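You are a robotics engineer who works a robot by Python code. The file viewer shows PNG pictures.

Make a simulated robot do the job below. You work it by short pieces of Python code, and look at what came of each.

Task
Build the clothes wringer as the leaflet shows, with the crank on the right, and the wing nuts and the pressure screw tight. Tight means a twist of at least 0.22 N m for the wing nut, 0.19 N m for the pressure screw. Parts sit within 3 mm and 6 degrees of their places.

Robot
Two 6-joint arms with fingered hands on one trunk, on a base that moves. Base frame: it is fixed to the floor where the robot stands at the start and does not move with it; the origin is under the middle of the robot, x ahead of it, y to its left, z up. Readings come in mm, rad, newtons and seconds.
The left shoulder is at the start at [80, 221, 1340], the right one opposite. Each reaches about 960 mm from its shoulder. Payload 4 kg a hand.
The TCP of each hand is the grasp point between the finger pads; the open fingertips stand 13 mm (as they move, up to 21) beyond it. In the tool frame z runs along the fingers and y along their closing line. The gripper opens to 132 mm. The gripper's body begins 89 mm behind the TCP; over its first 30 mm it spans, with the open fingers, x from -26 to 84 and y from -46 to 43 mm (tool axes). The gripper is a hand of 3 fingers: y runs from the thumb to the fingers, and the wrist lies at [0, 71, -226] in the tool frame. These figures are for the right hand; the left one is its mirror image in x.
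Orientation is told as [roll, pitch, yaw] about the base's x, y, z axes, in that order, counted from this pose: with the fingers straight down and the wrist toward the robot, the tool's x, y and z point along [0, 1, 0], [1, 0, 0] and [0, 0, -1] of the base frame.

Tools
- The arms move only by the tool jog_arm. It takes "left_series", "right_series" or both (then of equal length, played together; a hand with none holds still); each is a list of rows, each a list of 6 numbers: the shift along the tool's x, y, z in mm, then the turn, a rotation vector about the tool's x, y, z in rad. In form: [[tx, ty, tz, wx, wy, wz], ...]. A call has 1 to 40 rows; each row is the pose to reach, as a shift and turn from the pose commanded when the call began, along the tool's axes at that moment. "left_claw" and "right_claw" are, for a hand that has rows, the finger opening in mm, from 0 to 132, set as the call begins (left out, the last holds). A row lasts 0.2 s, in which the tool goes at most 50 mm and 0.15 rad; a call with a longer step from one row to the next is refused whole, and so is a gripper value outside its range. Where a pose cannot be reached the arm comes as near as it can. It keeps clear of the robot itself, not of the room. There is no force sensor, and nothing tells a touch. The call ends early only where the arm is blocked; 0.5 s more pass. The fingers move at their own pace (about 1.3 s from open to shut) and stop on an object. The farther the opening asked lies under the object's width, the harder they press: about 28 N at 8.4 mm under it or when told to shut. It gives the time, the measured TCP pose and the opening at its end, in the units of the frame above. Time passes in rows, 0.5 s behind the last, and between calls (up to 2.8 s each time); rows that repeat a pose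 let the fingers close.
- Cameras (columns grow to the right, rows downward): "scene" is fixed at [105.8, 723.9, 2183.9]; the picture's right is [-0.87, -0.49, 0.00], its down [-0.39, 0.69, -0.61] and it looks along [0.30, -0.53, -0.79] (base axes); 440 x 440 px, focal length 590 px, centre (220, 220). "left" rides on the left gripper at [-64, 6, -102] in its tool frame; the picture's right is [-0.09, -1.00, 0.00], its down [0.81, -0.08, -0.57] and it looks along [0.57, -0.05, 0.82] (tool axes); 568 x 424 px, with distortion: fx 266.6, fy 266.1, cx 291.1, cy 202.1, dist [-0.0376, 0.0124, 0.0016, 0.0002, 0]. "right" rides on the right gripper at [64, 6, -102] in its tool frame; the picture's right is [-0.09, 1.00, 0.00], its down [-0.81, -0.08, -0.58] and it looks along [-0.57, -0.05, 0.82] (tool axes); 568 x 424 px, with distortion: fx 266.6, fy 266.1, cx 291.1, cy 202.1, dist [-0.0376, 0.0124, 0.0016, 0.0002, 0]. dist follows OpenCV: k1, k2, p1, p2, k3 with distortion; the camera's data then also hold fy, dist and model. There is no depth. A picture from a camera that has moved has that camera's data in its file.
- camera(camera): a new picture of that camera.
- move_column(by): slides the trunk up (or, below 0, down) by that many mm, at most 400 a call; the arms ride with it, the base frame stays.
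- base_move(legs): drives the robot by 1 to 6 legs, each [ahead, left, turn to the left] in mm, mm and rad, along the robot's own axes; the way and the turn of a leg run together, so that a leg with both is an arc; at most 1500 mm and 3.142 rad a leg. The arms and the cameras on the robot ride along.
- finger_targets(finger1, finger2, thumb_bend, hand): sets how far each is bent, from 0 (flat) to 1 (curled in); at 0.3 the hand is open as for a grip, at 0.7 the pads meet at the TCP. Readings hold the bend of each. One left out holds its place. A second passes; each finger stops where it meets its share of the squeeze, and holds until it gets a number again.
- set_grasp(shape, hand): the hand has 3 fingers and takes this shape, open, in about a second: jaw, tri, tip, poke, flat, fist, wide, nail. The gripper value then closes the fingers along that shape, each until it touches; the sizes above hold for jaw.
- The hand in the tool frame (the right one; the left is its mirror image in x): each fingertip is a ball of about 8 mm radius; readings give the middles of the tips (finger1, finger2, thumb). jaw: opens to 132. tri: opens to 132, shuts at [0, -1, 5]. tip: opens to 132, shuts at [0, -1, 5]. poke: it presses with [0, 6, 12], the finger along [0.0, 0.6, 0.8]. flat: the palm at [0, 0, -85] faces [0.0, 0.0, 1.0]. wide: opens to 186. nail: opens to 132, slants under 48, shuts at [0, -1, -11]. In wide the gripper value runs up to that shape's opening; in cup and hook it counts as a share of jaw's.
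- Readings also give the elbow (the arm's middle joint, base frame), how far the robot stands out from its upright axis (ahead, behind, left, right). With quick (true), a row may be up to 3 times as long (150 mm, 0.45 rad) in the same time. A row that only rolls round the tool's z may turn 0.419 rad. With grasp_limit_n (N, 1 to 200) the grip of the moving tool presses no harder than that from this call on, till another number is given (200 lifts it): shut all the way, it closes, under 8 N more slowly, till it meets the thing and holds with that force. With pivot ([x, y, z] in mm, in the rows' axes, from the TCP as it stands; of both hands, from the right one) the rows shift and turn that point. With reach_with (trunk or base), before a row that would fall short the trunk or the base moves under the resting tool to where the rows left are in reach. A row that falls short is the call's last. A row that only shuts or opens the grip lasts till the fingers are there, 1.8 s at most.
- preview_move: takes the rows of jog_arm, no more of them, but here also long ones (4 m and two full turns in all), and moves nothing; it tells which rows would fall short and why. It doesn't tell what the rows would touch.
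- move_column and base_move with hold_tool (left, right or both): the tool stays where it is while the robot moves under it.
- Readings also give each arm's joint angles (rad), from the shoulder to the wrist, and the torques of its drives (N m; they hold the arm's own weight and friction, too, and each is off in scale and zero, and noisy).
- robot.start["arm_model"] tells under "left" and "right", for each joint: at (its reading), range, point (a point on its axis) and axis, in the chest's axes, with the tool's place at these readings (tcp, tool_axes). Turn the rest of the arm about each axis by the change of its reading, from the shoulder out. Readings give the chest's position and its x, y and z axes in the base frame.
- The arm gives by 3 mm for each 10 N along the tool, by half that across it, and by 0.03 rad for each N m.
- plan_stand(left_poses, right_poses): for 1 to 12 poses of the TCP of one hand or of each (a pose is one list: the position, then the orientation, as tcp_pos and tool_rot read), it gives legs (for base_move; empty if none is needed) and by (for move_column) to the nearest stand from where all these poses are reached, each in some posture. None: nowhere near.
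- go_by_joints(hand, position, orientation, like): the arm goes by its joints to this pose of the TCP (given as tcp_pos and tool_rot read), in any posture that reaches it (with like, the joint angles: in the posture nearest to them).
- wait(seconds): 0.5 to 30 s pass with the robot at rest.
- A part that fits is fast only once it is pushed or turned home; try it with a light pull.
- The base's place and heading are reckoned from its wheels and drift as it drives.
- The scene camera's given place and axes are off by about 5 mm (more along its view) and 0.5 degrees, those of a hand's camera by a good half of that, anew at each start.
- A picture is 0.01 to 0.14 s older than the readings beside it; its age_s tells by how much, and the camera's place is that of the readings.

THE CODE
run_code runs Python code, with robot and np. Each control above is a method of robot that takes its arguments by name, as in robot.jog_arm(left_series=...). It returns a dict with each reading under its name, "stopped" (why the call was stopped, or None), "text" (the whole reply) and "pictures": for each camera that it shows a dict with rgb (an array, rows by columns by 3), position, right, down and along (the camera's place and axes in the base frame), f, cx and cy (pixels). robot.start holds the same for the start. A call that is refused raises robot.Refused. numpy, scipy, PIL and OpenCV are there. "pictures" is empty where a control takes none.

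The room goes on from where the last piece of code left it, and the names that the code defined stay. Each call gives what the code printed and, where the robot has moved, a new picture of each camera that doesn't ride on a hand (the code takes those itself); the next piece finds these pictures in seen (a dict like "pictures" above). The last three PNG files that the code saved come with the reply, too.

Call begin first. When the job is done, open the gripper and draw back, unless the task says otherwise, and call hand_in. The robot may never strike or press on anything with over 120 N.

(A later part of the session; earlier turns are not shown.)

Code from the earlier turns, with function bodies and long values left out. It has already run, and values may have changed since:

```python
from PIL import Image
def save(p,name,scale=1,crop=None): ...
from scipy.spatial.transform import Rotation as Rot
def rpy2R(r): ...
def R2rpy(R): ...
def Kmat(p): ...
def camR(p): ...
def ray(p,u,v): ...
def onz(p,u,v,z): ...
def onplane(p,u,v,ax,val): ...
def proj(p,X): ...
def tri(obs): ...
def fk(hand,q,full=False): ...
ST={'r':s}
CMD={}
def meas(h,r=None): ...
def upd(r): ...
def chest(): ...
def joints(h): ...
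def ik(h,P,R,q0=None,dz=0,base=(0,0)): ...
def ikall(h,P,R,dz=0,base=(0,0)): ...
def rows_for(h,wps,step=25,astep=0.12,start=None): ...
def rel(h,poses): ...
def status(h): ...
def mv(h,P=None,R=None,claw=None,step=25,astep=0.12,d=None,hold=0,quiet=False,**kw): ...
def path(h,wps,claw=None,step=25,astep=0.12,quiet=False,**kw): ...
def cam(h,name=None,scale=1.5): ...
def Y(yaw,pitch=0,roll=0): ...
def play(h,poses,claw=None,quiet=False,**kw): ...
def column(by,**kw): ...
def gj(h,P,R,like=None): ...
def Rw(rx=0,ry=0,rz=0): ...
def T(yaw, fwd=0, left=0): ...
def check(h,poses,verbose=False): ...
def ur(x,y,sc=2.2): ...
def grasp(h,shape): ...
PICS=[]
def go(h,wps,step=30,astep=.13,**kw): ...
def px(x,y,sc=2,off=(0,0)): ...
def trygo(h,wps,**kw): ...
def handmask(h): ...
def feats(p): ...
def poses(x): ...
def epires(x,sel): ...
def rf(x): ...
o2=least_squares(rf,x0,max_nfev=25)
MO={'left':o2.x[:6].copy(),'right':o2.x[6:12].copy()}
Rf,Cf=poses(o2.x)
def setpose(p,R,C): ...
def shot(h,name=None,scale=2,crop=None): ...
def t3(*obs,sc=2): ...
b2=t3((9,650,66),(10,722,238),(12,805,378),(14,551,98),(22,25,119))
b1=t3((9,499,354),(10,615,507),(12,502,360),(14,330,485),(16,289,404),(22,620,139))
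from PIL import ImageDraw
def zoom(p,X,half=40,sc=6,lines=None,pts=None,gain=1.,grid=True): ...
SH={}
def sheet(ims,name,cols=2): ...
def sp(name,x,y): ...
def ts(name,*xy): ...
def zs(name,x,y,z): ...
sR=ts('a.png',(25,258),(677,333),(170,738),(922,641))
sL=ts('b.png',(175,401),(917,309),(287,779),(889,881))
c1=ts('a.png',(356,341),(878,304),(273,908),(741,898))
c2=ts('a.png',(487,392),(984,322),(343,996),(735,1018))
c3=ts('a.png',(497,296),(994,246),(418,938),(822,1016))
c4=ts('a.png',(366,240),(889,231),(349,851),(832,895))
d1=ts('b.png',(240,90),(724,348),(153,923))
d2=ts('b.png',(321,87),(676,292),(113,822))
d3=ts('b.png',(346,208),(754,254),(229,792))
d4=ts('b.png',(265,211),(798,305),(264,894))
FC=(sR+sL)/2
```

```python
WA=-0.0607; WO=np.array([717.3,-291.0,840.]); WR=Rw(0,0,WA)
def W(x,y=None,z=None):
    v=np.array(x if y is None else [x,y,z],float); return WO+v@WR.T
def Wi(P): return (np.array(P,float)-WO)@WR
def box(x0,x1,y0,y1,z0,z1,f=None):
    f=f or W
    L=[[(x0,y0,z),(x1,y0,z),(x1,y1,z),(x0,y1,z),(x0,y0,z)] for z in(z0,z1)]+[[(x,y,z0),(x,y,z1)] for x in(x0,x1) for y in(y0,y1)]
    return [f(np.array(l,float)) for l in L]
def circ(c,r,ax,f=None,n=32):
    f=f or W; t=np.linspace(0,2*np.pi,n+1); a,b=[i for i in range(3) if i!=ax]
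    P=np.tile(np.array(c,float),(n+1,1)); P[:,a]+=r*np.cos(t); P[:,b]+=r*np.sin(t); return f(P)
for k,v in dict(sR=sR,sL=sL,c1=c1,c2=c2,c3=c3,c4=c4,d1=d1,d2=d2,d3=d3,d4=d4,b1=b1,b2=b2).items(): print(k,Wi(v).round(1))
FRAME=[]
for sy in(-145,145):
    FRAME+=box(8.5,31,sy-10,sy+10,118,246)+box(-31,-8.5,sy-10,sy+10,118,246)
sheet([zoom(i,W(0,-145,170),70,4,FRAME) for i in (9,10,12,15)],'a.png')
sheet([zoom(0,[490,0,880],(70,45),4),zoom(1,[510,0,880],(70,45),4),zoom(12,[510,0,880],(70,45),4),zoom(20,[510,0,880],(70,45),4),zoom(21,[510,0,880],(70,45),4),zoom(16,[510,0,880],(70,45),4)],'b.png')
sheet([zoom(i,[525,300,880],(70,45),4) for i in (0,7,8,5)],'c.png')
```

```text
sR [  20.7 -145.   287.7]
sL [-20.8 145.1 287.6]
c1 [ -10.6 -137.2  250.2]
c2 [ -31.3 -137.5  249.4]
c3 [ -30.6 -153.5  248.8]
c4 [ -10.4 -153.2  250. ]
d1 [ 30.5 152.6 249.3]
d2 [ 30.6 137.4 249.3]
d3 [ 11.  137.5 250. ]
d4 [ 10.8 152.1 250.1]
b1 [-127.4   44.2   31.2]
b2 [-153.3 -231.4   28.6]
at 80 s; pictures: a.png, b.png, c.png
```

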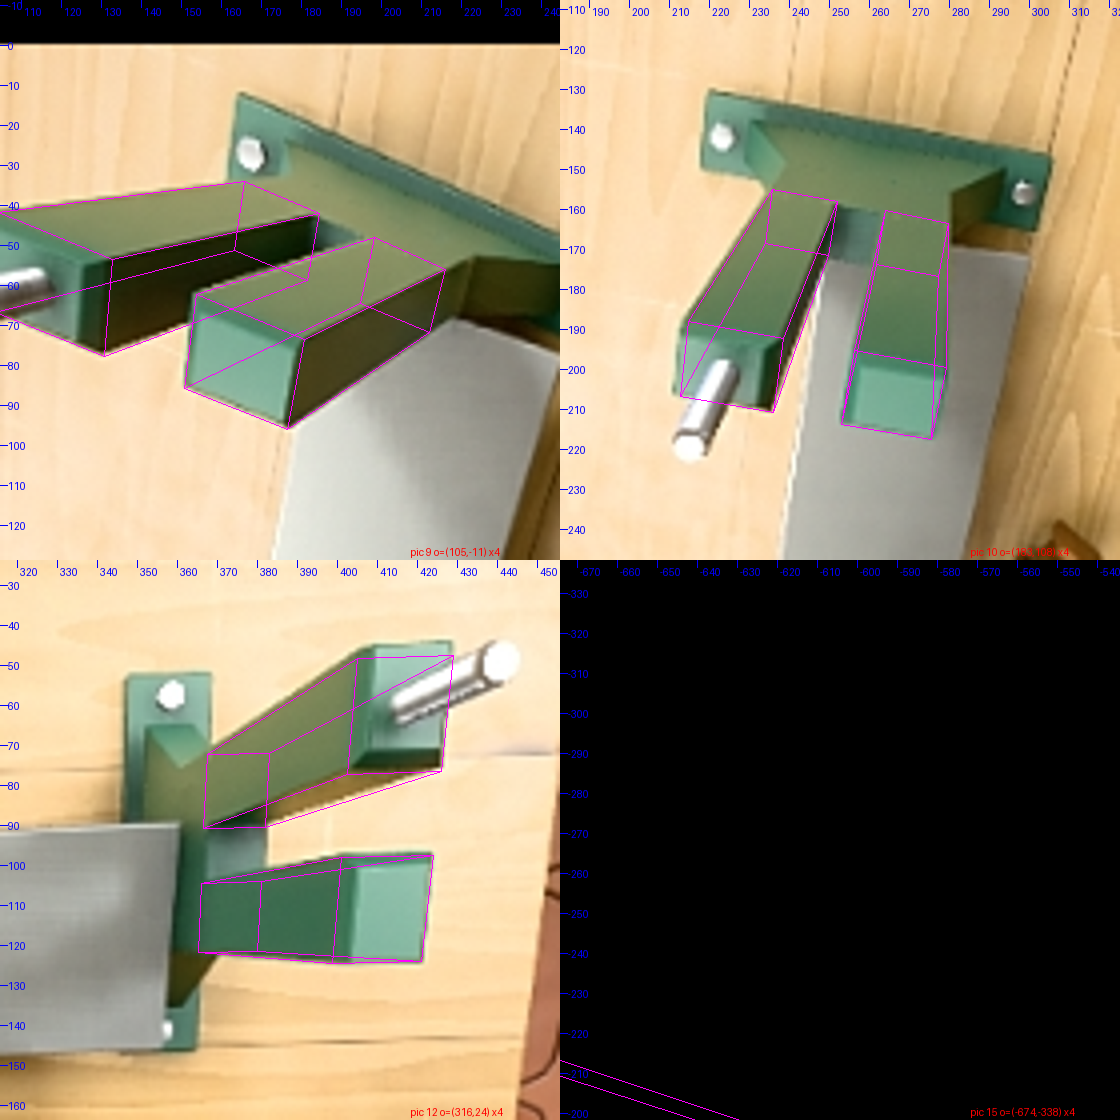

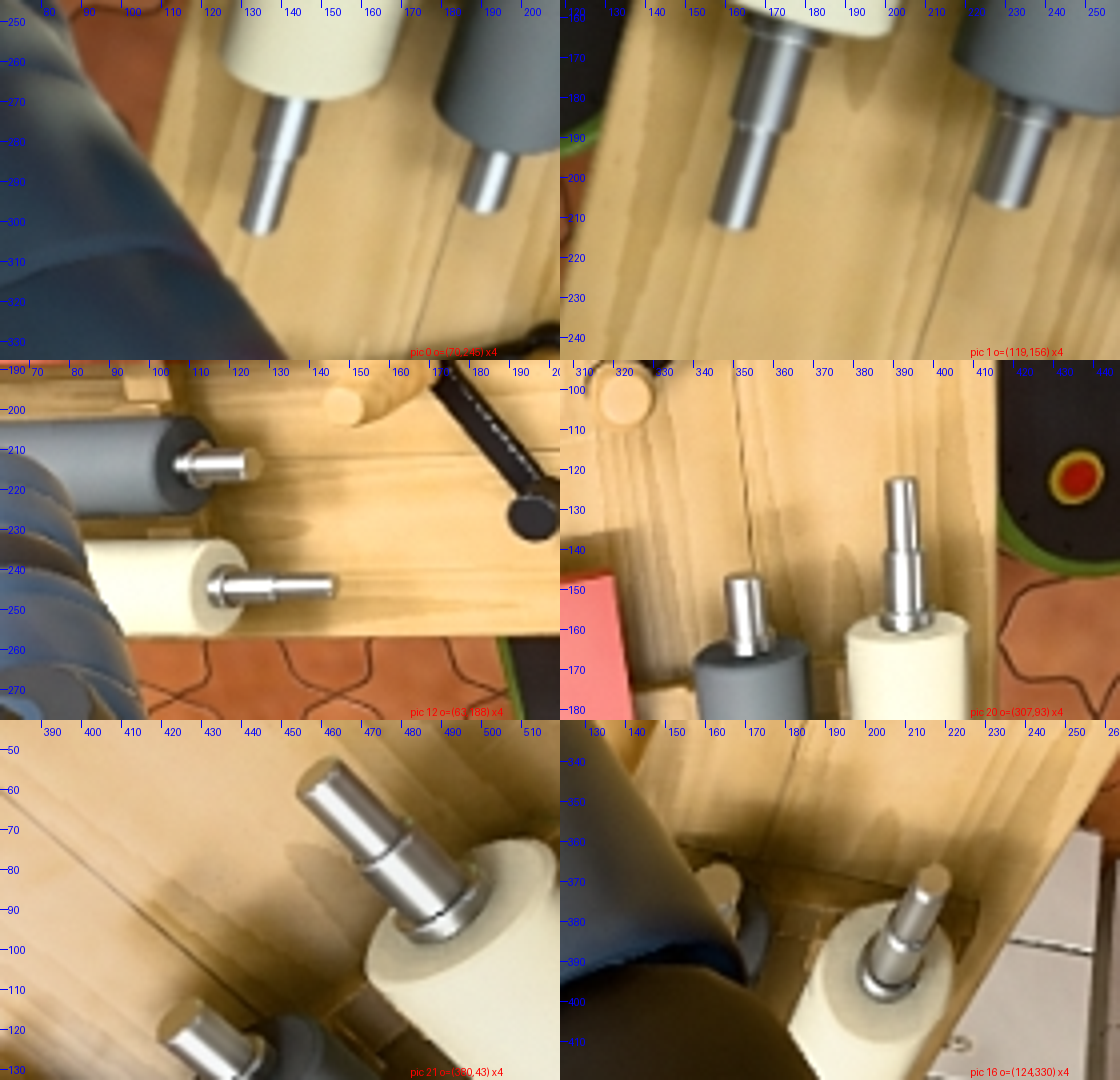

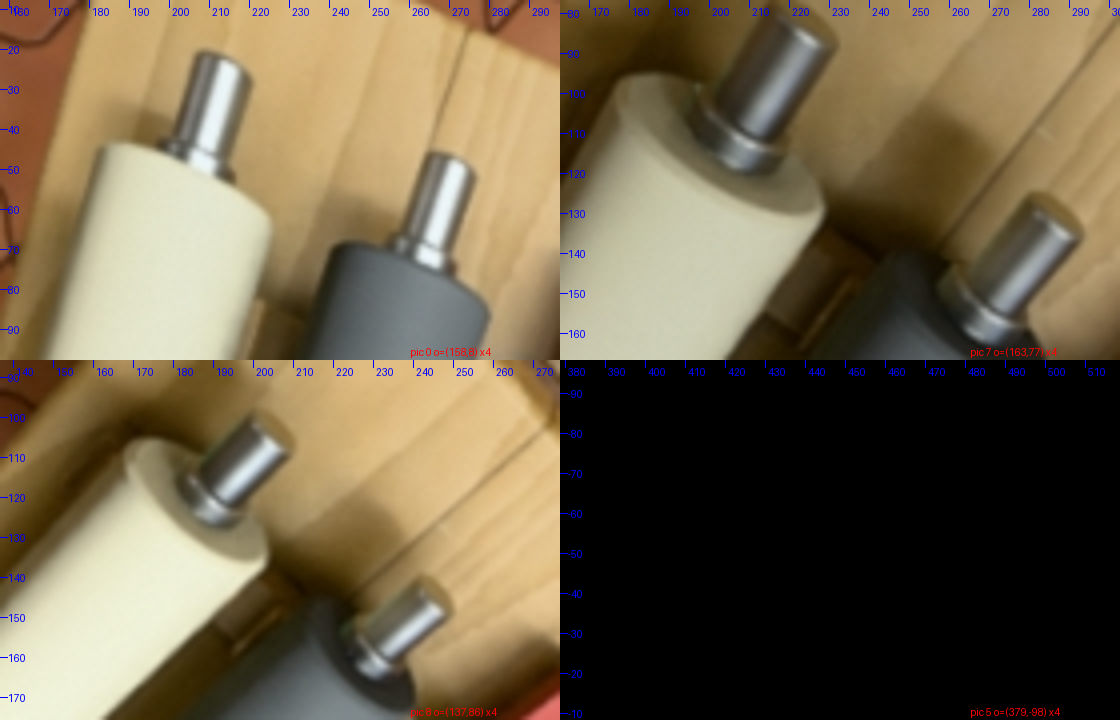

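```python
cR=ts('b.png',(259,230),(733,225),(332,585),(902,479),(318,776),(933,880)); print(Wi(cR))
gR=ts('b.png',(482,207),(1000,203),(252,465),(742,578),(180,1018),(720,883)); print(Wi(gR))
cL=ts('c.png',(224,64),(808,25),(272,430)); print(Wi(cL))
gL=ts('c.png',(451,164),(1055,215),(434,595)); print(Wi(gL))
```

```text
[484.9 -18.6 879.4] [[-0.5, -0.6], [-0.7, -0.2], [0.5, -0.0], [-0.4, -0.1], [-0.6, 0.6], [-0.5, 0.6]]
[-248.494  257.76    39.38 ]
[549.7   5.3 878.6] [[-0.8, -1.1], [-0.4, -0.5], [0.0, -0.2], [0.2, -1.0], [-0.7, 0.4], [-1.4, 0.9]]
[-185.262  285.549   38.643]
[503.6 323.6 879.5] [[0.0, 0.1], [-0.4, -0.9], [0.2, 0.6]]
[-250.616  600.519   39.543]
[566.8 319.9 878.9] [[-0.4, 0.0], [0.5, -0.1], [0.0, 0.2]]
[-187.313  600.686   38.888]
at 80 s; pictures: none, as the robot has not moved
```

```python
RA=WA+0.0062; RR=Rw(0,0,RA)
def frame_fn(O,R): return lambda v: np.array(O)+np.array(v,float)@R.T
CC=(cL+(cR-cL)/np.linalg.norm(cR-cL)*157.5); GC=(gL+gR)/2; print(CC,GC)
def roller(f,r=24,hl=128,ext=False):
    L=[]
    for s_ in(-1,1):
        L+=[circ((0,s_*hl,0),r,1,f),circ((0,s_*133,0),10,1,f),circ((0,s_*157.5,0),7.5,1,f)]
    if ext: L+=[circ((0,-185,0),6,1,f)]
    return L
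RL=roller(frame_fn(CC,RR),ext=True)+roller(frame_fn(GC,RR))
sheet([zoom(1,[510,0,880],(70,45),4,RL),zoom(21,[510,0,880],(70,45),4,RL),zoom(7,[525,300,880],(70,45),4,RL),zoom(0,[525,300,880],(70,45),4,RL),zoom(16,[510,0,880],(70,45),4,RL),zoom(20,[510,0,880],(70,45),4,RL)],'b.png')
sheet([zoom(i,[680,20,865],(70,45),4) for i in (1,2,4,20,21,22)],'a.png')
sheet([zoom(i,[690,300,865],(70,45),4) for i in (0,4,5,6,7,8)],'c.png')
```

```text
[494.994 166.35  879.468] [558.236 162.602 878.766]
at 80 s; pictures: b.png, a.png, c.png
```

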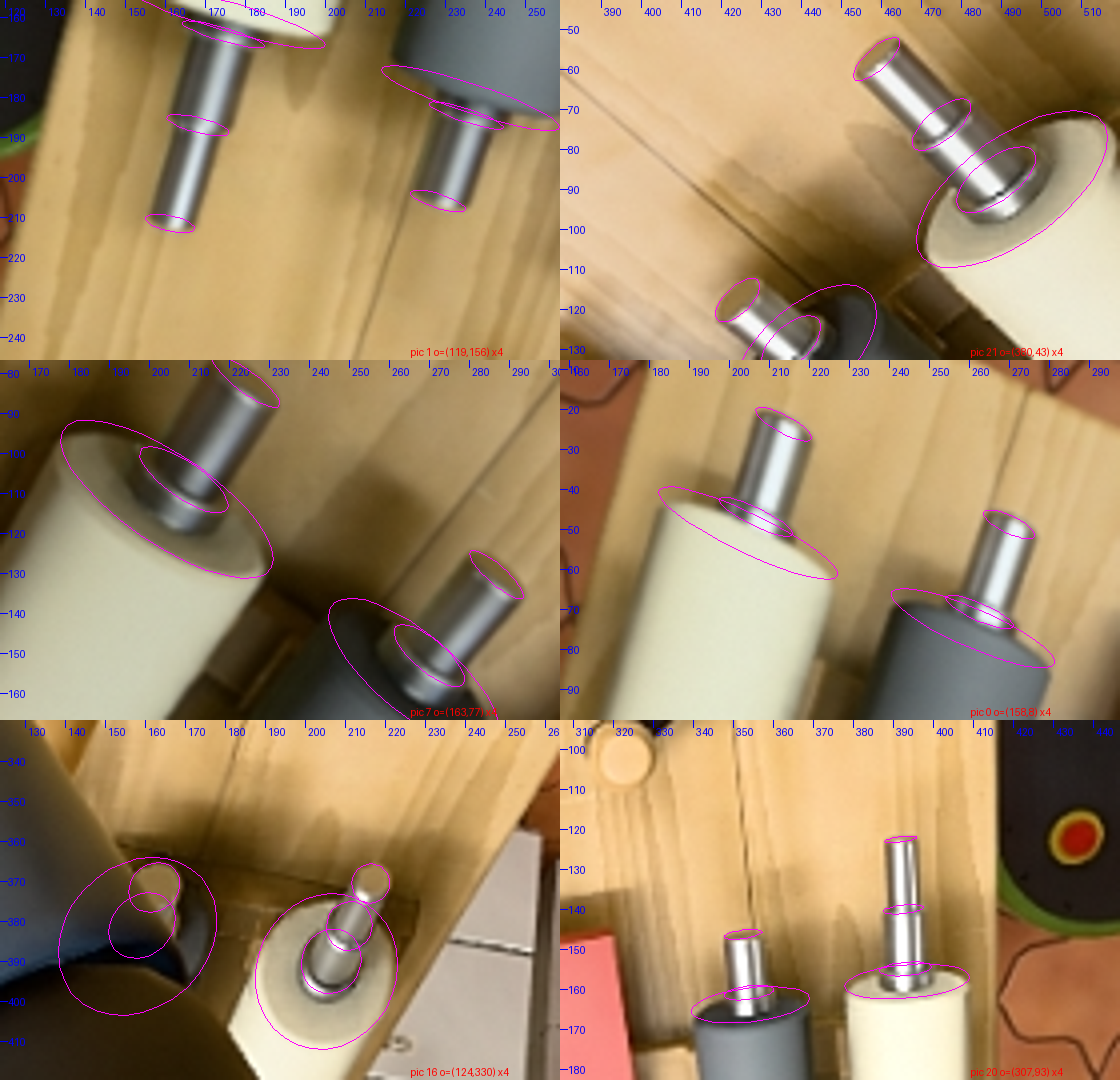

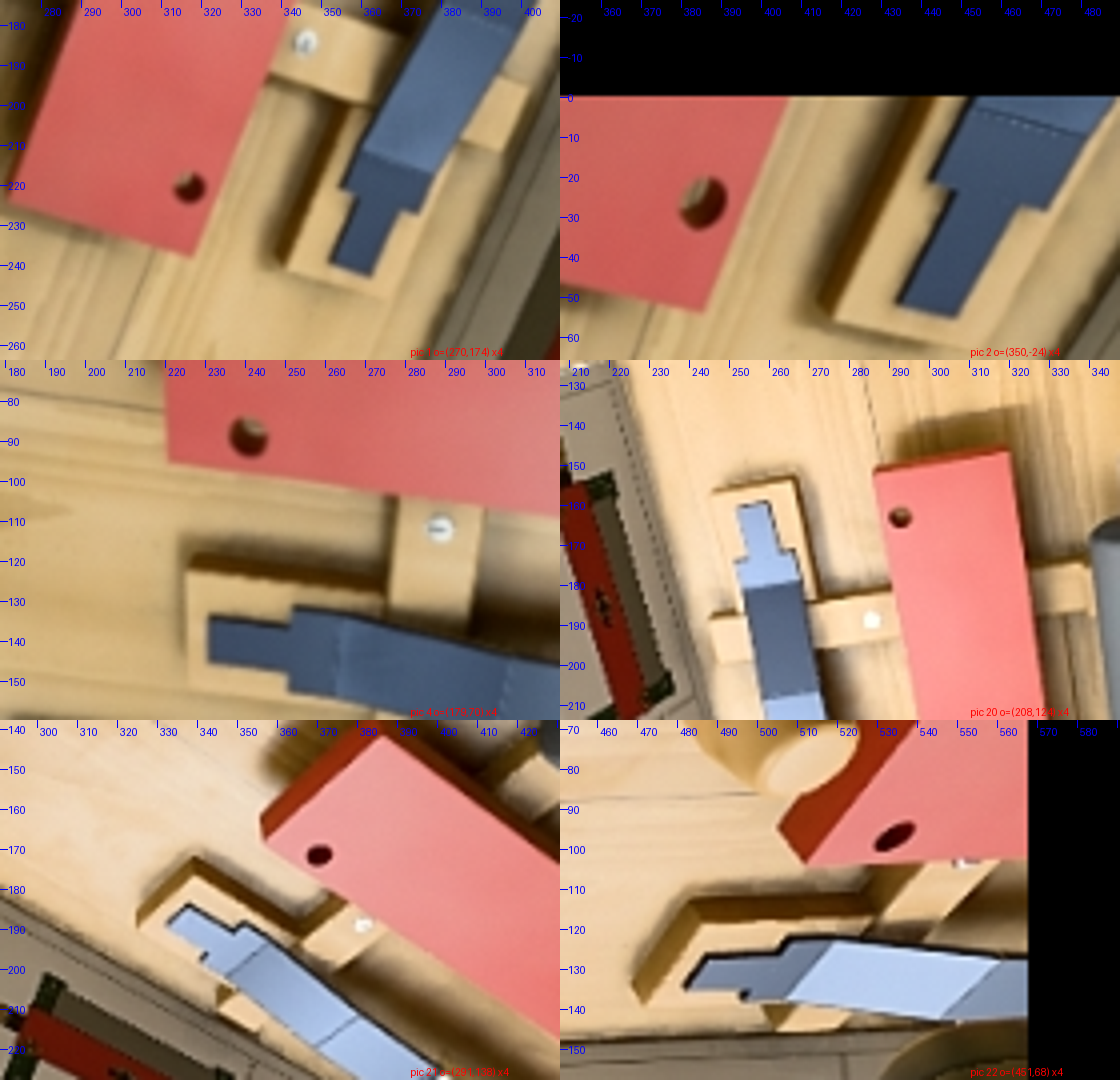

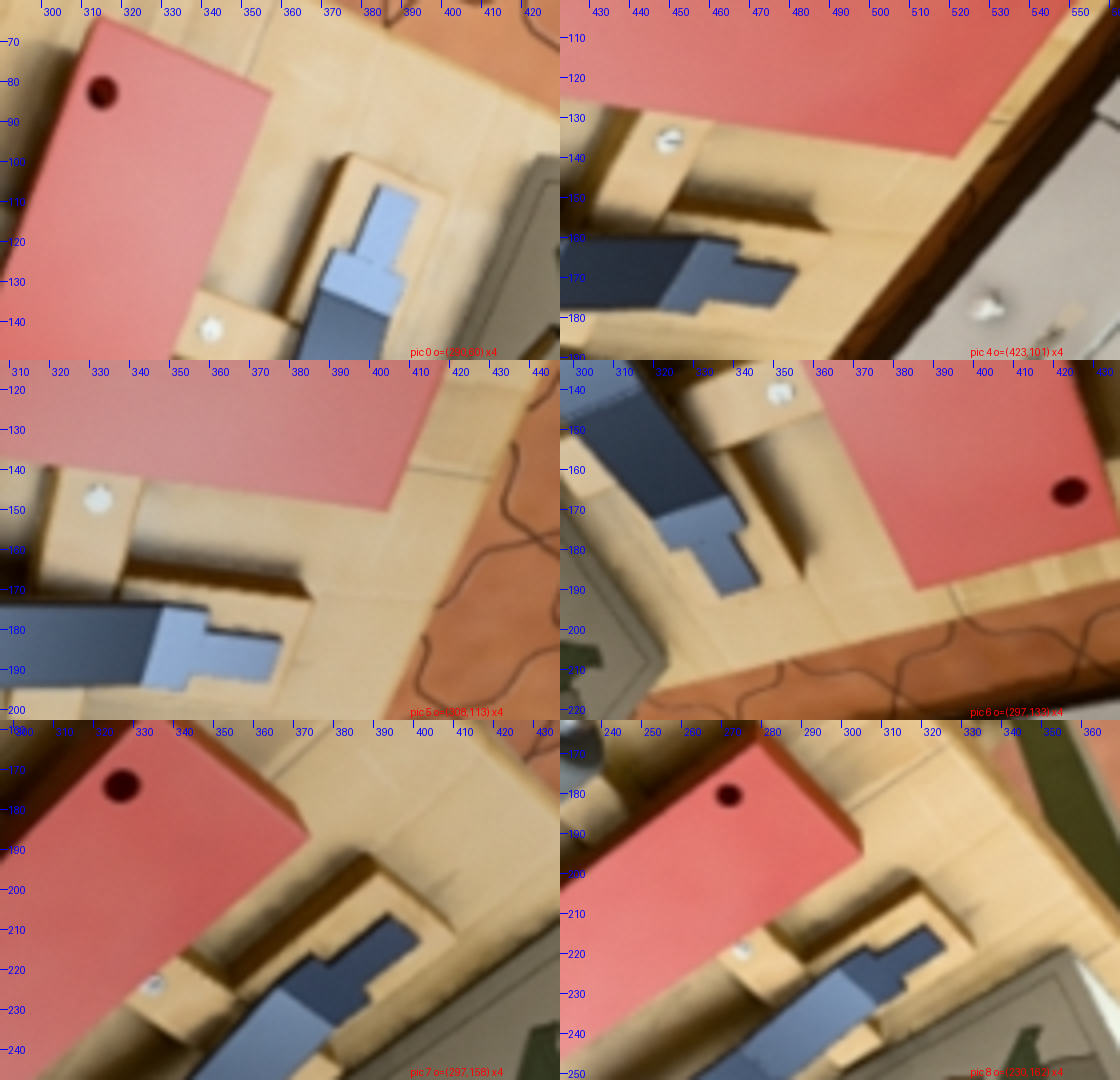

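```python
print('spring R tongue')
a1=ts('a.png',(332,262),(899,304),(209,618),(765,502),(190,906),(707,957)); a2=ts('a.png',(372,277),(955,319),(209,662),(737,506),(167,921),(685,989))
a3=ts('a.png',(343,191),(930,183),(293,607),(795,549),(244,924),(788,941)); a4=ts('a.png',(419,214),(1047,211),(289,692),(735,560),(199,956))
print('spring L tongue')
e1=ts('c.png',(379,186),(797,271),(281,638),(760,583),(389,915),(925,926)); e2=ts('c.png',(418,199),(774,307),(270,682),(722,598),(421,940),(946,947))
e3=ts('c.png',(334,250),(740,243),(208,609),(747,524),(314,955),(862,947)); e4=ts('c.png',(405,278),(695,314),(185,691),(671,551),(371,1000),(905,988))
for k,v in dict(a1=a1,a2=a2,a3=a3,a4=a4,e1=e1,e2=e2,e3=e3,e4=e4).items(): print(k,Wi(v).round(1))
print('bar')
k1=ts('a.png',(192,257),(704,312),(168,462),(874,471),(264,840),(806,864)); k2=ts('a.png',(8,200),(1009,451),(382,735))
k3=ts('c.png',(272,93),(954,157),(387,511),(917,590),(310,836),(863,853)); k4=ts('c.png',(101,16),(757,740))
k5=onplane(*sp('a.png',261,817),0,k1[0]); k6=onplane(*sp('a.png',778,828),0,k1[0]); print(k5,k6)
for v in(k1,k2,k3,k4): print(Wi(v).round(1))
print('spring mid')
for v in (t3((0,690,407),(1,833,194),(4,698,304),(7,626,556)),t3((0,728,418),(1,873,212),(4,690,348),(7,656,575)),t3((0,665,468),(1,798,271),(4,771,315) if 0 else (7,585,586)),t3((0,703,480),(1,839,288),(7,615,604))): print(Wi(v).round(1))
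sheet([zoom(i,[715,155,880],(70,45),4) for i in (0,1,4,5,7,21)],'a.png')
```

```text
spring R tongue
[708.6  -2.4 855.9] [[-0.1, 0.2], [0.4, -0.6], [-0.0, 0.1], [0.4, 0.1], [-0.5, -0.0], [0.0, 0.1]]
[722.3  -3.6 856.1] [[-0.8, -0.2], [-0.5, -0.6], [-0.4, -0.4], [-0.2, 0.2], [-0.4, 1.1], [-0.4, -0.3]]
[702.8  21.2 856.7] [[-0.5, -0.2], [0.1, -0.3], [-0.6, 0.1], [-0.4, 0.3], [-0.1, -0.1], [0.5, -0.3]]
[731.2  20.  854.4] [[-0.6, -0.2], [-0.6, -0.9], [-0.3, -0.5], [-0.5, -0.1], [-0.2, 0.9]]
spring L tongue
[725.2 311.7 856.3] [[0.1, -0.4], [-0.3, -0.3], [-0.0, 0.3], [-0.0, 0.0], [0.2, 0.1], [-0.2, 0.0]]
[739.  311.6 857.3] [[0.0, -0.1], [0.1, -0.0], [-0.2, -0.4], [0.1, -0.2], [0.3, -0.1], [0.1, 0.4]]
[717.2 288.  856.7] [[-0.2, -0.5], [-0.2, -0.1], [-0.0, 0.2], [-0.0, 0.0], [-0.6, 0.2], [0.5, 0.1]]
[744.2 286.9 857.5] [[0.1, -0.1], [0.0, -0.0], [-0.3, -0.4], [0.2, -0.1], [0.0, 0.1], [0.2, 0.3]]
a1 [-26.2 287.5  15.9]
a2 [-12.5 287.2  16.1]
a3 [-33.4 310.7  16.7]
a4 [ -5.  311.2  14.4]
e1 [-28.7 602.1  16.3]
e2 [-14.9 602.9  17.3]
e3 [-35.3 577.9  16.7]
e4 [ -8.2 578.4  17.5]
bar
[658.2  -7.4 871.4] [[-0.4, 0.1], [-1.0, -0.0], [-0.4, -0.7], [-0.4, 0.9], [-0.4, 0.6], [-0.5, -0.2]]
[601.1  -4.2 871.6] [[-0.1, 0.1], [-0.2, 0.2], [0.1, -0.2]]
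[676.4 321.9 871.2] [[-0.0, -0.5], [-0.2, -0.1], [-0.1, -0.5], [-0.2, -0.1], [0.3, -0.3], [-0.0, 0.5]]
[620.2 325.1 868.4] [[-0.4, 0.0], [0.3, 0.2]]
[658.186  -6.569 855.232] [658.186  -7.218 855.094]
[-76.2 279.5  31.4]
[-133.4  279.2   31.6]
[-78.  609.3  31.2]
[-134.3  609.1   28.4]
spring mid
[720.6 164.3 857.6] [[-0.3, 7.5], [-7.1, 15.3], [21.2, 3.7], [-0.6, -3.4]]
[748.5 164.  860.8] [[-0.3, 7.9], [-5.4, 14.1], [19.5, 2.0], [-0.3, -3.6]]
[708.8 132.5 874.2] [[0.4, 0.1], [-0.4, -0.1], [-0.1, 0.0]]
[735.8 131.4 876.7] [[0.0, 0.3], [0.4, -0.2], [-0.2, -0.3]]
[-24.4 454.6  17.6]
[  3.6 456.1  20.8]
[-34.2 422.3  34.2]
[ -7.1 422.7  36.7]
at 80 s; pictures: a.png
```

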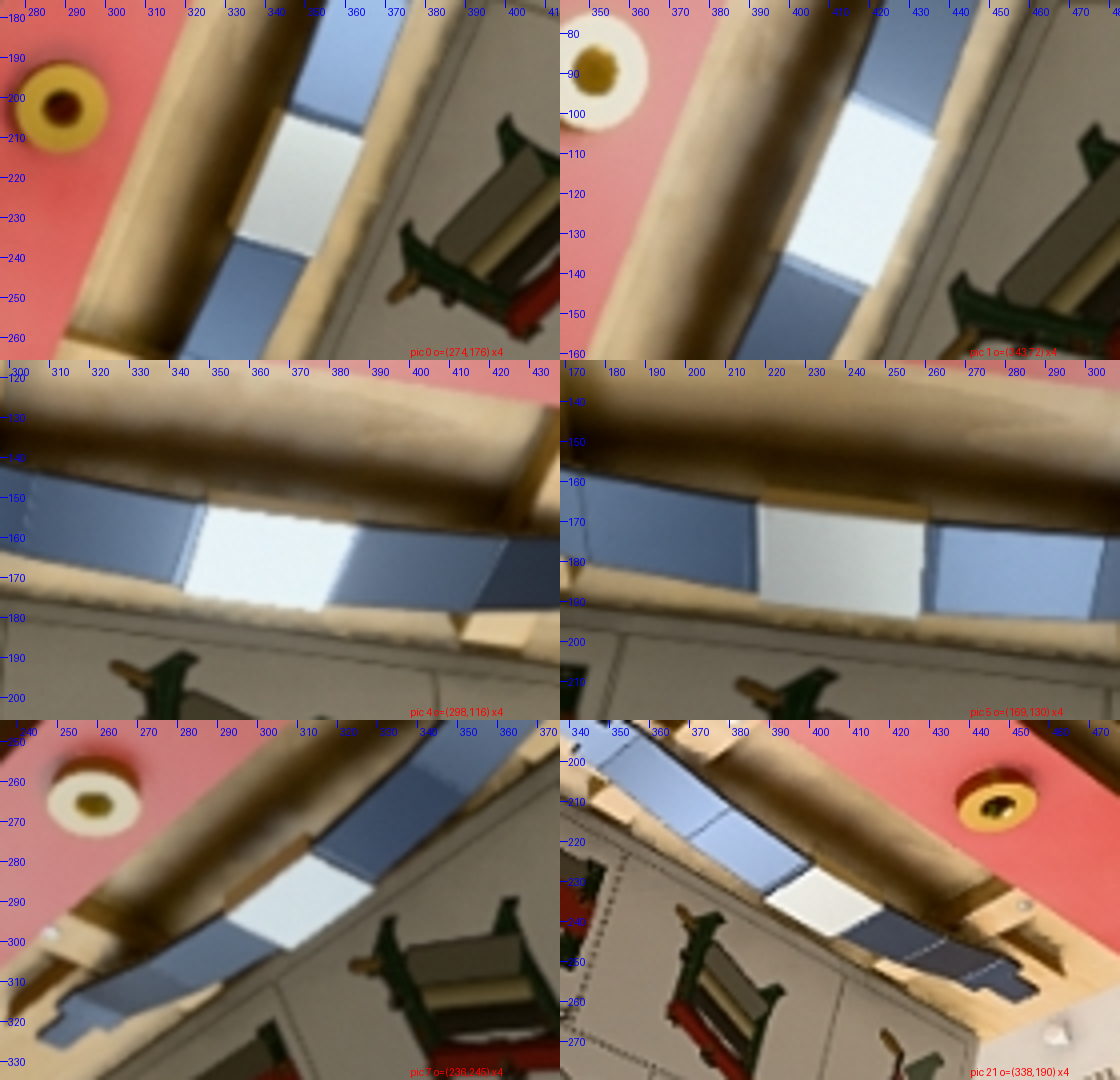

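```python
m1=ts('a.png',(285,113),(853,90),(358,526),(925,521),(311,853),(883,909))
m2=ts('a.png',(363,136),(937,132),(324,611),(919,618),(376,886),(837,937))
m3=ts('a.png',(235,233),(787,251),(207,505),(759,505),(226,916),(814,869))
m4=ts('a.png',(313,258),(873,290),(183,591),(759,600),(291,950),(765,901))
for v in(m1,m2,m3,m4): print(Wi(v).round(1))
SC=(m1+m2+m3+m4)/4; print(SC,Wi(SC))
# close-up crops of small parts
sheet([zoom(16,[492,-267,856],35,6),zoom(14,[492,-267,856],35,6),zoom(2,[494,-235,856],35,6),zoom(16,[496,-203,856],35,6),zoom(15,[492,-267,856],35,6),zoom(2,[488,-338,880],35,6)],'a.png',3)
sheet([zoom(16,b1,40,5),zoom(22,b1,40,5),zoom(14,b2,40,5),zoom(22,b2,40,5),zoom(21,b1,40,5),zoom(2,b1,40,5)],'b.png',3)
```

```text
[709.9 177.  877.3] [[0.3, -0.5], [-0.8, 1.4], [0.2, 0.2], [0.6, 0.9], [-0.5, 0.1], [0.4, -0.2]]
[738.4 176.2 877.6] [[0.3, -0.0], [-0.0, 0.4], [0.6, -0.6], [0.9, -0.5], [-0.6, 0.2], [-0.7, 0.4]]
[708.2 133.2 876.5] [[0.5, 0.0], [-0.2, -0.0], [0.2, 0.5], [-0.3, 0.1], [0.0, 0.2], [0.3, -0.6]]
[736.9 131.8 877.5] [[0.4, 0.0], [0.1, -0.7], [-0.3, 0.4], [0.0, 0.0], [-0.5, -0.1], [-0.1, -0.2]]
[-35.7 466.7  37.3]
[ -7.3 467.7  37.6]
[-34.8 422.8  36.5]
[ -6.1 423.2  37.5]
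[723.354 154.548 877.242] [-20.985 445.095  37.242]
at 80 s; pictures: a.png, b.png
```

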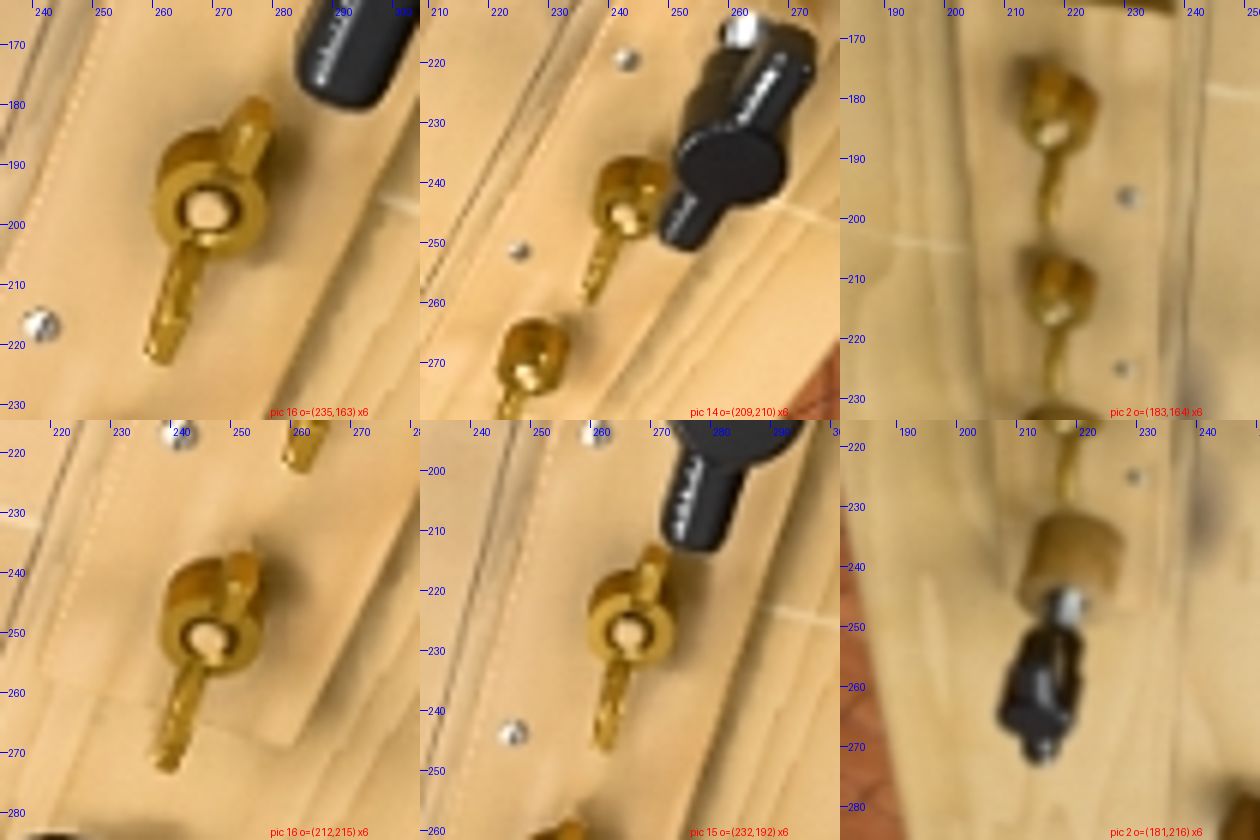

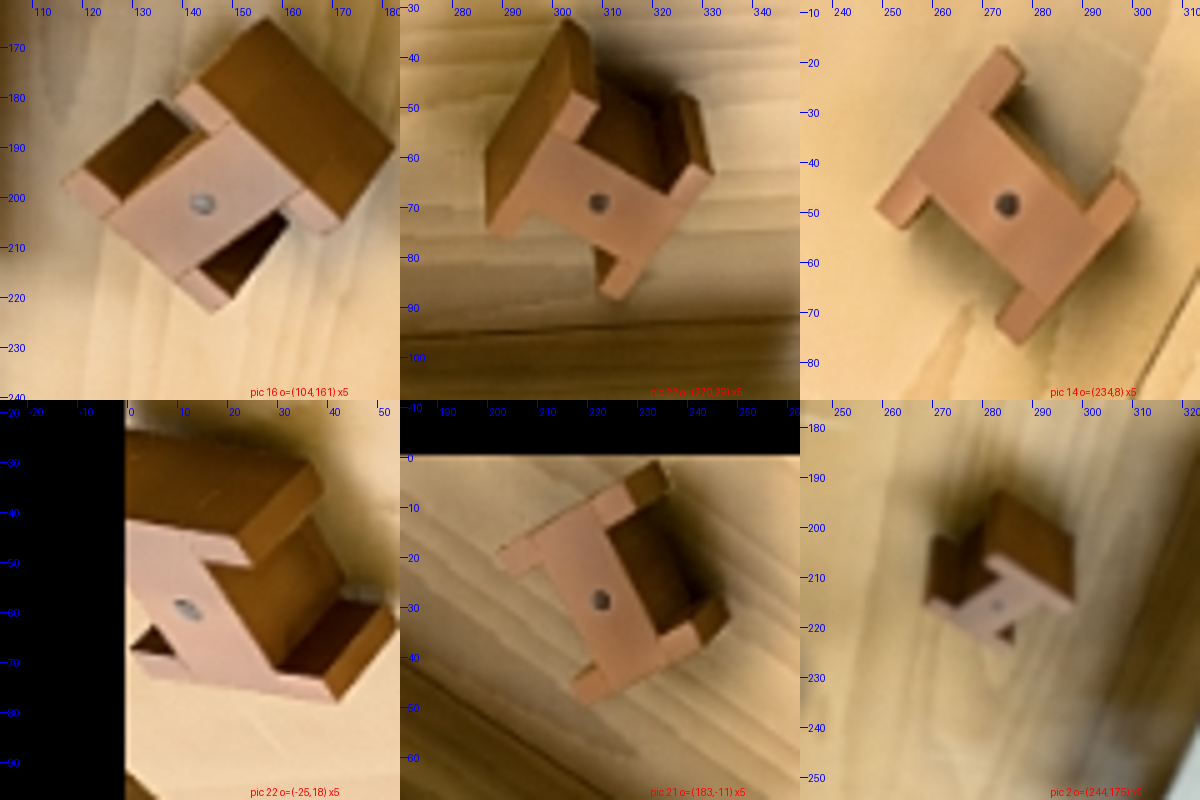

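```python
print(ts('b.png',(203,204),(599,203),(601,600),(996,605)), ts('b.png',(1008,204),(188,610)))
def hblock(q,z):
    P=np.array([zs('b.png',x,y,z) for x,y in q]); c=P.mean(0)
    # order: flangeA outer1, outer2, flangeB outer1, outer2
    u=((P[1]-P[0])+(P[3]-P[2]))/2; v=((P[2]-P[0])+(P[3]-P[1]))/2
    print('c',c.round(1),'flange len',np.linalg.norm(u).round(1),'dir',np.degrees(np.arctan2(u[1],u[0])).round(1),'across',np.linalg.norm(v).round(1),'dir',np.degrees(np.arctan2(v[1],v[0])).round(1))
hblock([(193,81),(341,219),(62,184),(214,310)],871)
hblock([(575,92),(488,231),(714,174),(620,299)],871)
hblock([(1003,47),(878,208),(1139,198),(1020,343)],871)
hblock([(993,112),(930,194),(1087,212),(1028,287)],871)
hblock([(232,119),(299,191),(123,203),(195,264)],871)
print(zs('b.png',268,18,840),zs('b.png',193,81,871))
```

```text
[ 592.3 -239.3  872. ] [[0.3, -0.0], [0.0, -0.3], [0.3, -0.1], [0.4, 0.3]]
[ 549.4 -513.1  871.5] [[-0.3, -0.0], [-0.3, -0.2]]
[ 592.322 -239.316  872.015] [ 549.446 -513.089  871.488]
c [ 592.9 -239.   871. ] flange len 31.5 dir 145.0 across 32.0 dir 54.0
c [ 593.2 -239.3  871. ] flange len 31.8 dir -36.2 across 32.0 dir 54.5
c [ 549.  -513.4  871. ] flange len 31.6 dir 72.4 across 31.7 dir 162.3
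c [ 549.  -513.5  871. ] flange len 16.1 dir 73.2 across 21.7 dir 162.9
c [ 591.6 -240.7  871. ] flange len 15.3 dir 142.2 across 26.1 dir 53.6
[ 596.6   -259.311  840.   ] [ 596.295 -261.139  871.   ]
at 80 s; pictures: none, as the robot has not moved
```

```python
CAMT={}
for h,i in(('left',0),('right',9)):
    p=PICS[i];P,R=p['tcp'];Rn_,Cn_=p['nom']
    Rc=R.T@Rn_; tc=R.T@(Cn_-P)
    CAMT[h]=(tc+Rc@MO[h][:3],Rc@Rot.from_rotvec(MO[h][3:]/1000).as_matrix()); print(h,tc,CAMT[h][0])
def lookpose(h,C,X,roll):
    C=np.array(C,float);a=np.array(X,float)-C;a/=np.linalg.norm(a)
    up=np.array([0,0,1.]) if abs(a[2])<.97 else np.array([1.,0,0])
    r=np.cross(a,up);r/=np.linalg.norm(r);d=np.cross(a,r)
    Rc=np.array([r,d,a]).T@Rw(0,0,roll); R=Rc@CAMT[h][1].T
    return C-R@CAMT[h][0],R
def lookopts(h,C,X,**kw):
    out=[]
    for roll in np.arange(-np.pi,np.pi,np.pi/6):
        P,R=lookpose(h,C,X,roll); q,e,m=ik(h,P,R,**kw)
        if e<2e-3: out.append((roll,P,R,q,m)); print(round(roll,2),P.round(),q.round(2),round(m,2),'wrist',(P+R@[0,71,-226]).round())
    return out
YW=np.pi+WA
go('right',[([540,-200,1100],T(2.2,0.2,0)),([560,-40,1080],Y(YW))])
grasp('right','jaw')
oo=lookopts('left',[560,250,1150],[560,-40,1130])
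```

```text
left [ -63.903    5.716 -100.57 ] [ -67.628    5.058 -102.578]
right [  62.407    5.598 -101.132] [  63.478    6.814 -100.68 ]
ok min margin 0.32 end q [-0.42  0.22  0.    1.74 -0.31 -1.33 -2.68]
[83s] right P=[ 559.7  -39.5 1078.6] rpy=[ 0.003 -0.001  3.082] w=185.5 dP=[-0.3  0.5 -1.4] dR=[-0.003  0.001  0.001] q=[-0.43  0.21  0.    1.75 -0.32 -1.33 -2.68] stop=None
jaw 132.0 [[11.3, 75.2, 5.5], [-11.6, 75.6, 4.8], [0.3, -76.4, 3.8]]
-2.09 [ 562.  128. 1139.] [ 0.27 -0.07  0.    1.64 -1.21  1.1  -1.44] 0.91 wrist [ 419.  316. 1153.]
-1.57 [ 564.  127. 1140.] [ 0.27  0.02  0.    1.32 -0.9   1.51 -2.06] 0.49 wrist [ 439.  320. 1083.]
1.57 [ 556.  127. 1143.] [ 0.15  0.72  0.    0.7   0.64 -1.96 -2.28] 0.05 wrist [ 681.  311. 1226.]
2.09 [ 556.  127. 1141.] [ 0.15  0.5   0.    1.23  0.66 -1.81 -2.44] 0.19 wrist [ 629.  307. 1277.]
2.62 [ 557.  128. 1139.] [ 0.17  0.31  0.    1.58  0.73 -1.56 -2.7 ] 0.3 wrist [ 559.  306. 1295.]
at 84 s; pictures: scene
```

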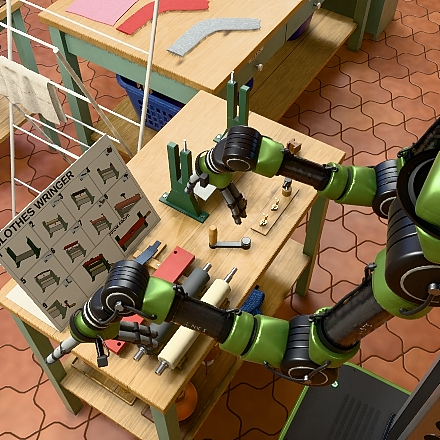

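```python
r=upd(robot.wait(seconds=1)); r=upd(robot.wait(seconds=.5))
NOM={}
for h in('left','right'):
    p=cam(h);P,R=meas(h); Rc=R.T@camR(p); tc=R.T@(p['position']-P); NOM[h]=(tc,Rc); status(h); print(tc,Rc.T)
    CAMT[h]=(tc+Rc@MO[h][:3],Rc@Rot.from_rotvec(MO[h][3:]/1000).as_matrix())
def tcp_of(p):
    Rn_,Cn_=p['nom']; tc,Rc=NOM[p['hand']]; R=Rn_@Rc.T; return Cn_-R@tc,R
for p in PICS: P,R=tcp_of(p); print(p['id'],(P-p['cmd'][0]).round(1),(P-p['tcp'][0]).round(1),Rot.from_matrix(R@p['cmd'][1].T).as_rotvec().round(3))
P,R=lookpose('left',[560,250,1150],[560,-40,1120],2.3)
go('left',[(P,R)])
```

```text
[85s] left P=[ 559.   400.2 1078.5] rpy=[ 0.     0.001 -2.401] w=185.2 dP=[-1.   0.2 -1.5] dR=[ 0.001 -0.001 -0.001] q=[ 0.3   0.2   0.    1.76 -0.29 -1.32 -2.72] stop=None
[ -63.272    4.788 -101.805] [[-0.09  -0.996 -0.001]
 [ 0.815 -0.073 -0.575]
 [ 0.572 -0.053  0.818]]
[85s] right P=[ 559.8  -39.7 1078.5] rpy=[-0.003  0.     3.078] w=131.5 dP=[-0.2  0.3 -1.5] dR=[ 0.003 -0.    -0.003] q=[-0.42  0.21  0.    1.75 -0.31 -1.33 -2.68] stop=None
[  64.425    4.696 -101.594] [[-0.092  0.996  0.   ]
 [-0.816 -0.075 -0.574]
 [-0.571 -0.053  0.819]]
0 [-1.   1.6 -0.7] [-0.8  0.6 -0.9] [-0.    -0.002 -0.   ]
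1 [-1.8  0.7  0.6] [-2.  -0.3  0.4] [ 0.    -0.003 -0.002]
2 [0.1 2.7 0.6] [ 0.8  1.  -0.6] [ 0.004  0.003 -0.   ]
3 [-2.6  1.7 -0.6] [-1.4  0.2  1. ] [-0.005 -0.    -0.001]
4 [0.  0.8 2.6] [ 0.2 -1.4  0.6] [-0.001 -0.003  0.002]
5 [ 2.4  0.7 -1.5] [ 0.5 -1.   0.4] [ 0.001 -0.003 -0.001]
6 [ 1.6 -0.5 -0.2] [ 0.5 -1.4  0.6] [-0.    -0.004  0.005]
7 [-1.7  2.   1.1] [-2.7  0.5  0.3] [ 0.    -0.004 -0.001]
8 [-1.2 -0.2 -1.5] [-0.9  0.9 -0.7] [ 0.    -0.001 -0.   ]
9 [-1.2  0.9  0.5] [-1.8  1.6 -0.4] [-0.     0.002 -0.001]
10 [-2.6 -1.9  1.4] [-1.3 -0.1  0.1] [0.004 0.01  0.004]
11 [-0.6 -0.8  1.1] [-1.   0.4  1.2] [ 0.004  0.003 -0.002]
12 [ 0.2  0.4 -0.3] [-0.8 -0.8 -1.3] [-0.003 -0.001 -0.   ]
13 [-2.1  0.3 -0.5] [-1.8 -1.5  0.7] [-0.     0.002  0.002]
14 [-3.3 -0.1 -0.4] [-2.6  0.   0.8] [ 0.003  0.001 -0.001]
15 [-1.9  1.4  1.1] [-0.4  0.1 -0. ] [ 0.002  0.003 -0.003]
16 [-2.8  1.2  0.1] [-1.5  0.5 -0.6] [ 0.001  0.001 -0.002]
17 [-0.2  1.9  0.3] [0.1 1.6 0.1] [ 0.002  0.002 -0.003]
18 [0.7 1.7 0.6] [ 1.   0.3 -0.1] [-0.001  0.003 -0.004]
19 [-1.1  0.9 -0.1] [-1.1  1.7  1.1] [-0.003 -0.001 -0.002]
20 [ 0.2  2.1 -0.5] [-1.7  2.  -0.6] [ 0.001  0.002 -0.004]
21 [-1.   2.3  1.2] [-0.7  1.8  0.8] [0.003 0.    0.003]
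22 [0.7 2.7 2.5] [-0.3  2.6  1.7] [-0.002 -0.001 -0.001]
ok min margin 0.27 end q [ 0.15  0.42  0.    1.4   0.65 -1.73 -2.53]
[88s] left P=[ 556.2  126.5 1136. ] rpy=[ 0.866 -0.775 -3.112] w=185.2 dP=[ 0.9 -0.8  0.3] dR=[ 0.002  0.001 -0.   ] q=[ 0.15  0.41  0.    1.42  0.64 -1.73 -2.52] stop=None
at 88 s; pictures: scene
```

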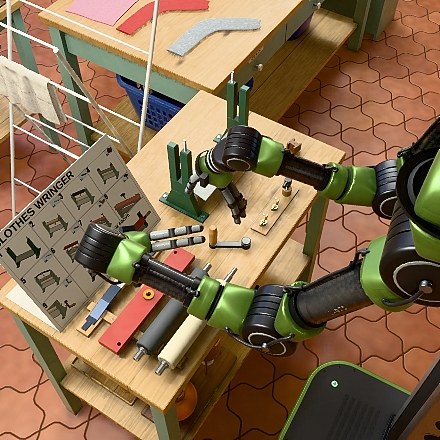

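```python
def claw(h,w,n=1,**kw):
    play(h,[CMD[h]]*n,claw=w,quiet=True,**kw); r=ST['r']; print('claw',w,'->',r[h+'_width'],r[h+'_fingertips'],r[h+'_bend'])
def toolgrid(h):
    P,R=meas(h); f=frame_fn(P,R); L=[]
    for z in(-80,-60,-40,-20,0,20): L.append(f([(0,-70,z),(0,70,z)]))
    for y in(-60,-40,-20,0,20,40,60): L.append(f([(0,y,-80),(0,y,20)]))
    return L
ims=[]
for sh,w in(('jaw',56),('jaw',30),('jaw',8),('tip',30),('tip',8),('nail',20)):
    if ST['r']['right_shape']!=sh: grasp('right',sh)
    claw('right',w); p=shot('left'); ims.append(zoom(p,meas('right')[0]+[0,0,45],(70,70),3,toolgrid('right'),gain=1.3,grid=False))
sheet(ims,'a.png',3)
```

```text
claw 56 -> 56.2 [[11.7, 35.8, 4.6], [-12.1, 35.7, 4.8], [0.1, -36.7, 3.7]] [0.53, 0.53, 0.53]
pic 23 [ 560.8  250.6 1150.4]
claw 30 -> 29.6 [[11.7, 22.4, 4.5], [-11.8, 23.4, 5.4], [0.2, -24.0, 3.5]] [0.61, 0.61, 0.61]
pic 24 [ 560.8  250.6 1150.4]
claw 8 -> 9.5 [[11.8, 10.8, 5.0], [-12.3, 11.0, 5.8], [0.5, -12.0, 3.3]] [0.68, 0.69, 0.67]
pic 25 [ 560.8  250.5 1150.4]
tip 131.0 [[12.7, 72.5, 7.0], [-11.7, 71.7, 6.5], [-0.6, -72.9, 4.9]]
claw 30 -> 29.3 [[11.5, 21.7, 5.5], [-11.5, 21.9, 5.3], [0.4, -22.3, 2.8]] [0.62, 0.61, 0.61]
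pic 26 [ 560.8  250.6 1150.4]
claw 8 -> 7.7 [[12.2, 12.4, 5.4], [-12.1, 12.1, 4.6], [-0.4, -13.5, 4.3]] [0.68, 0.68, 0.68]
pic 27 [ 560.8  250.6 1150.4]
nail 130.6 [[12.6, 72.1, 5.8], [-12.0, 72.5, 6.7], [0.3, -73.0, 5.2]]
claw 20 -> 20.1 [[11.5, 17.6, -10.6], [-12.4, 17.7, -11.4], [0.1, -18.9, -12.4]] [0.7, 0.7, 0.48]
pic 28 [ 560.8  250.6 1150.4]
at 101 s; pictures: scene, a.png
```

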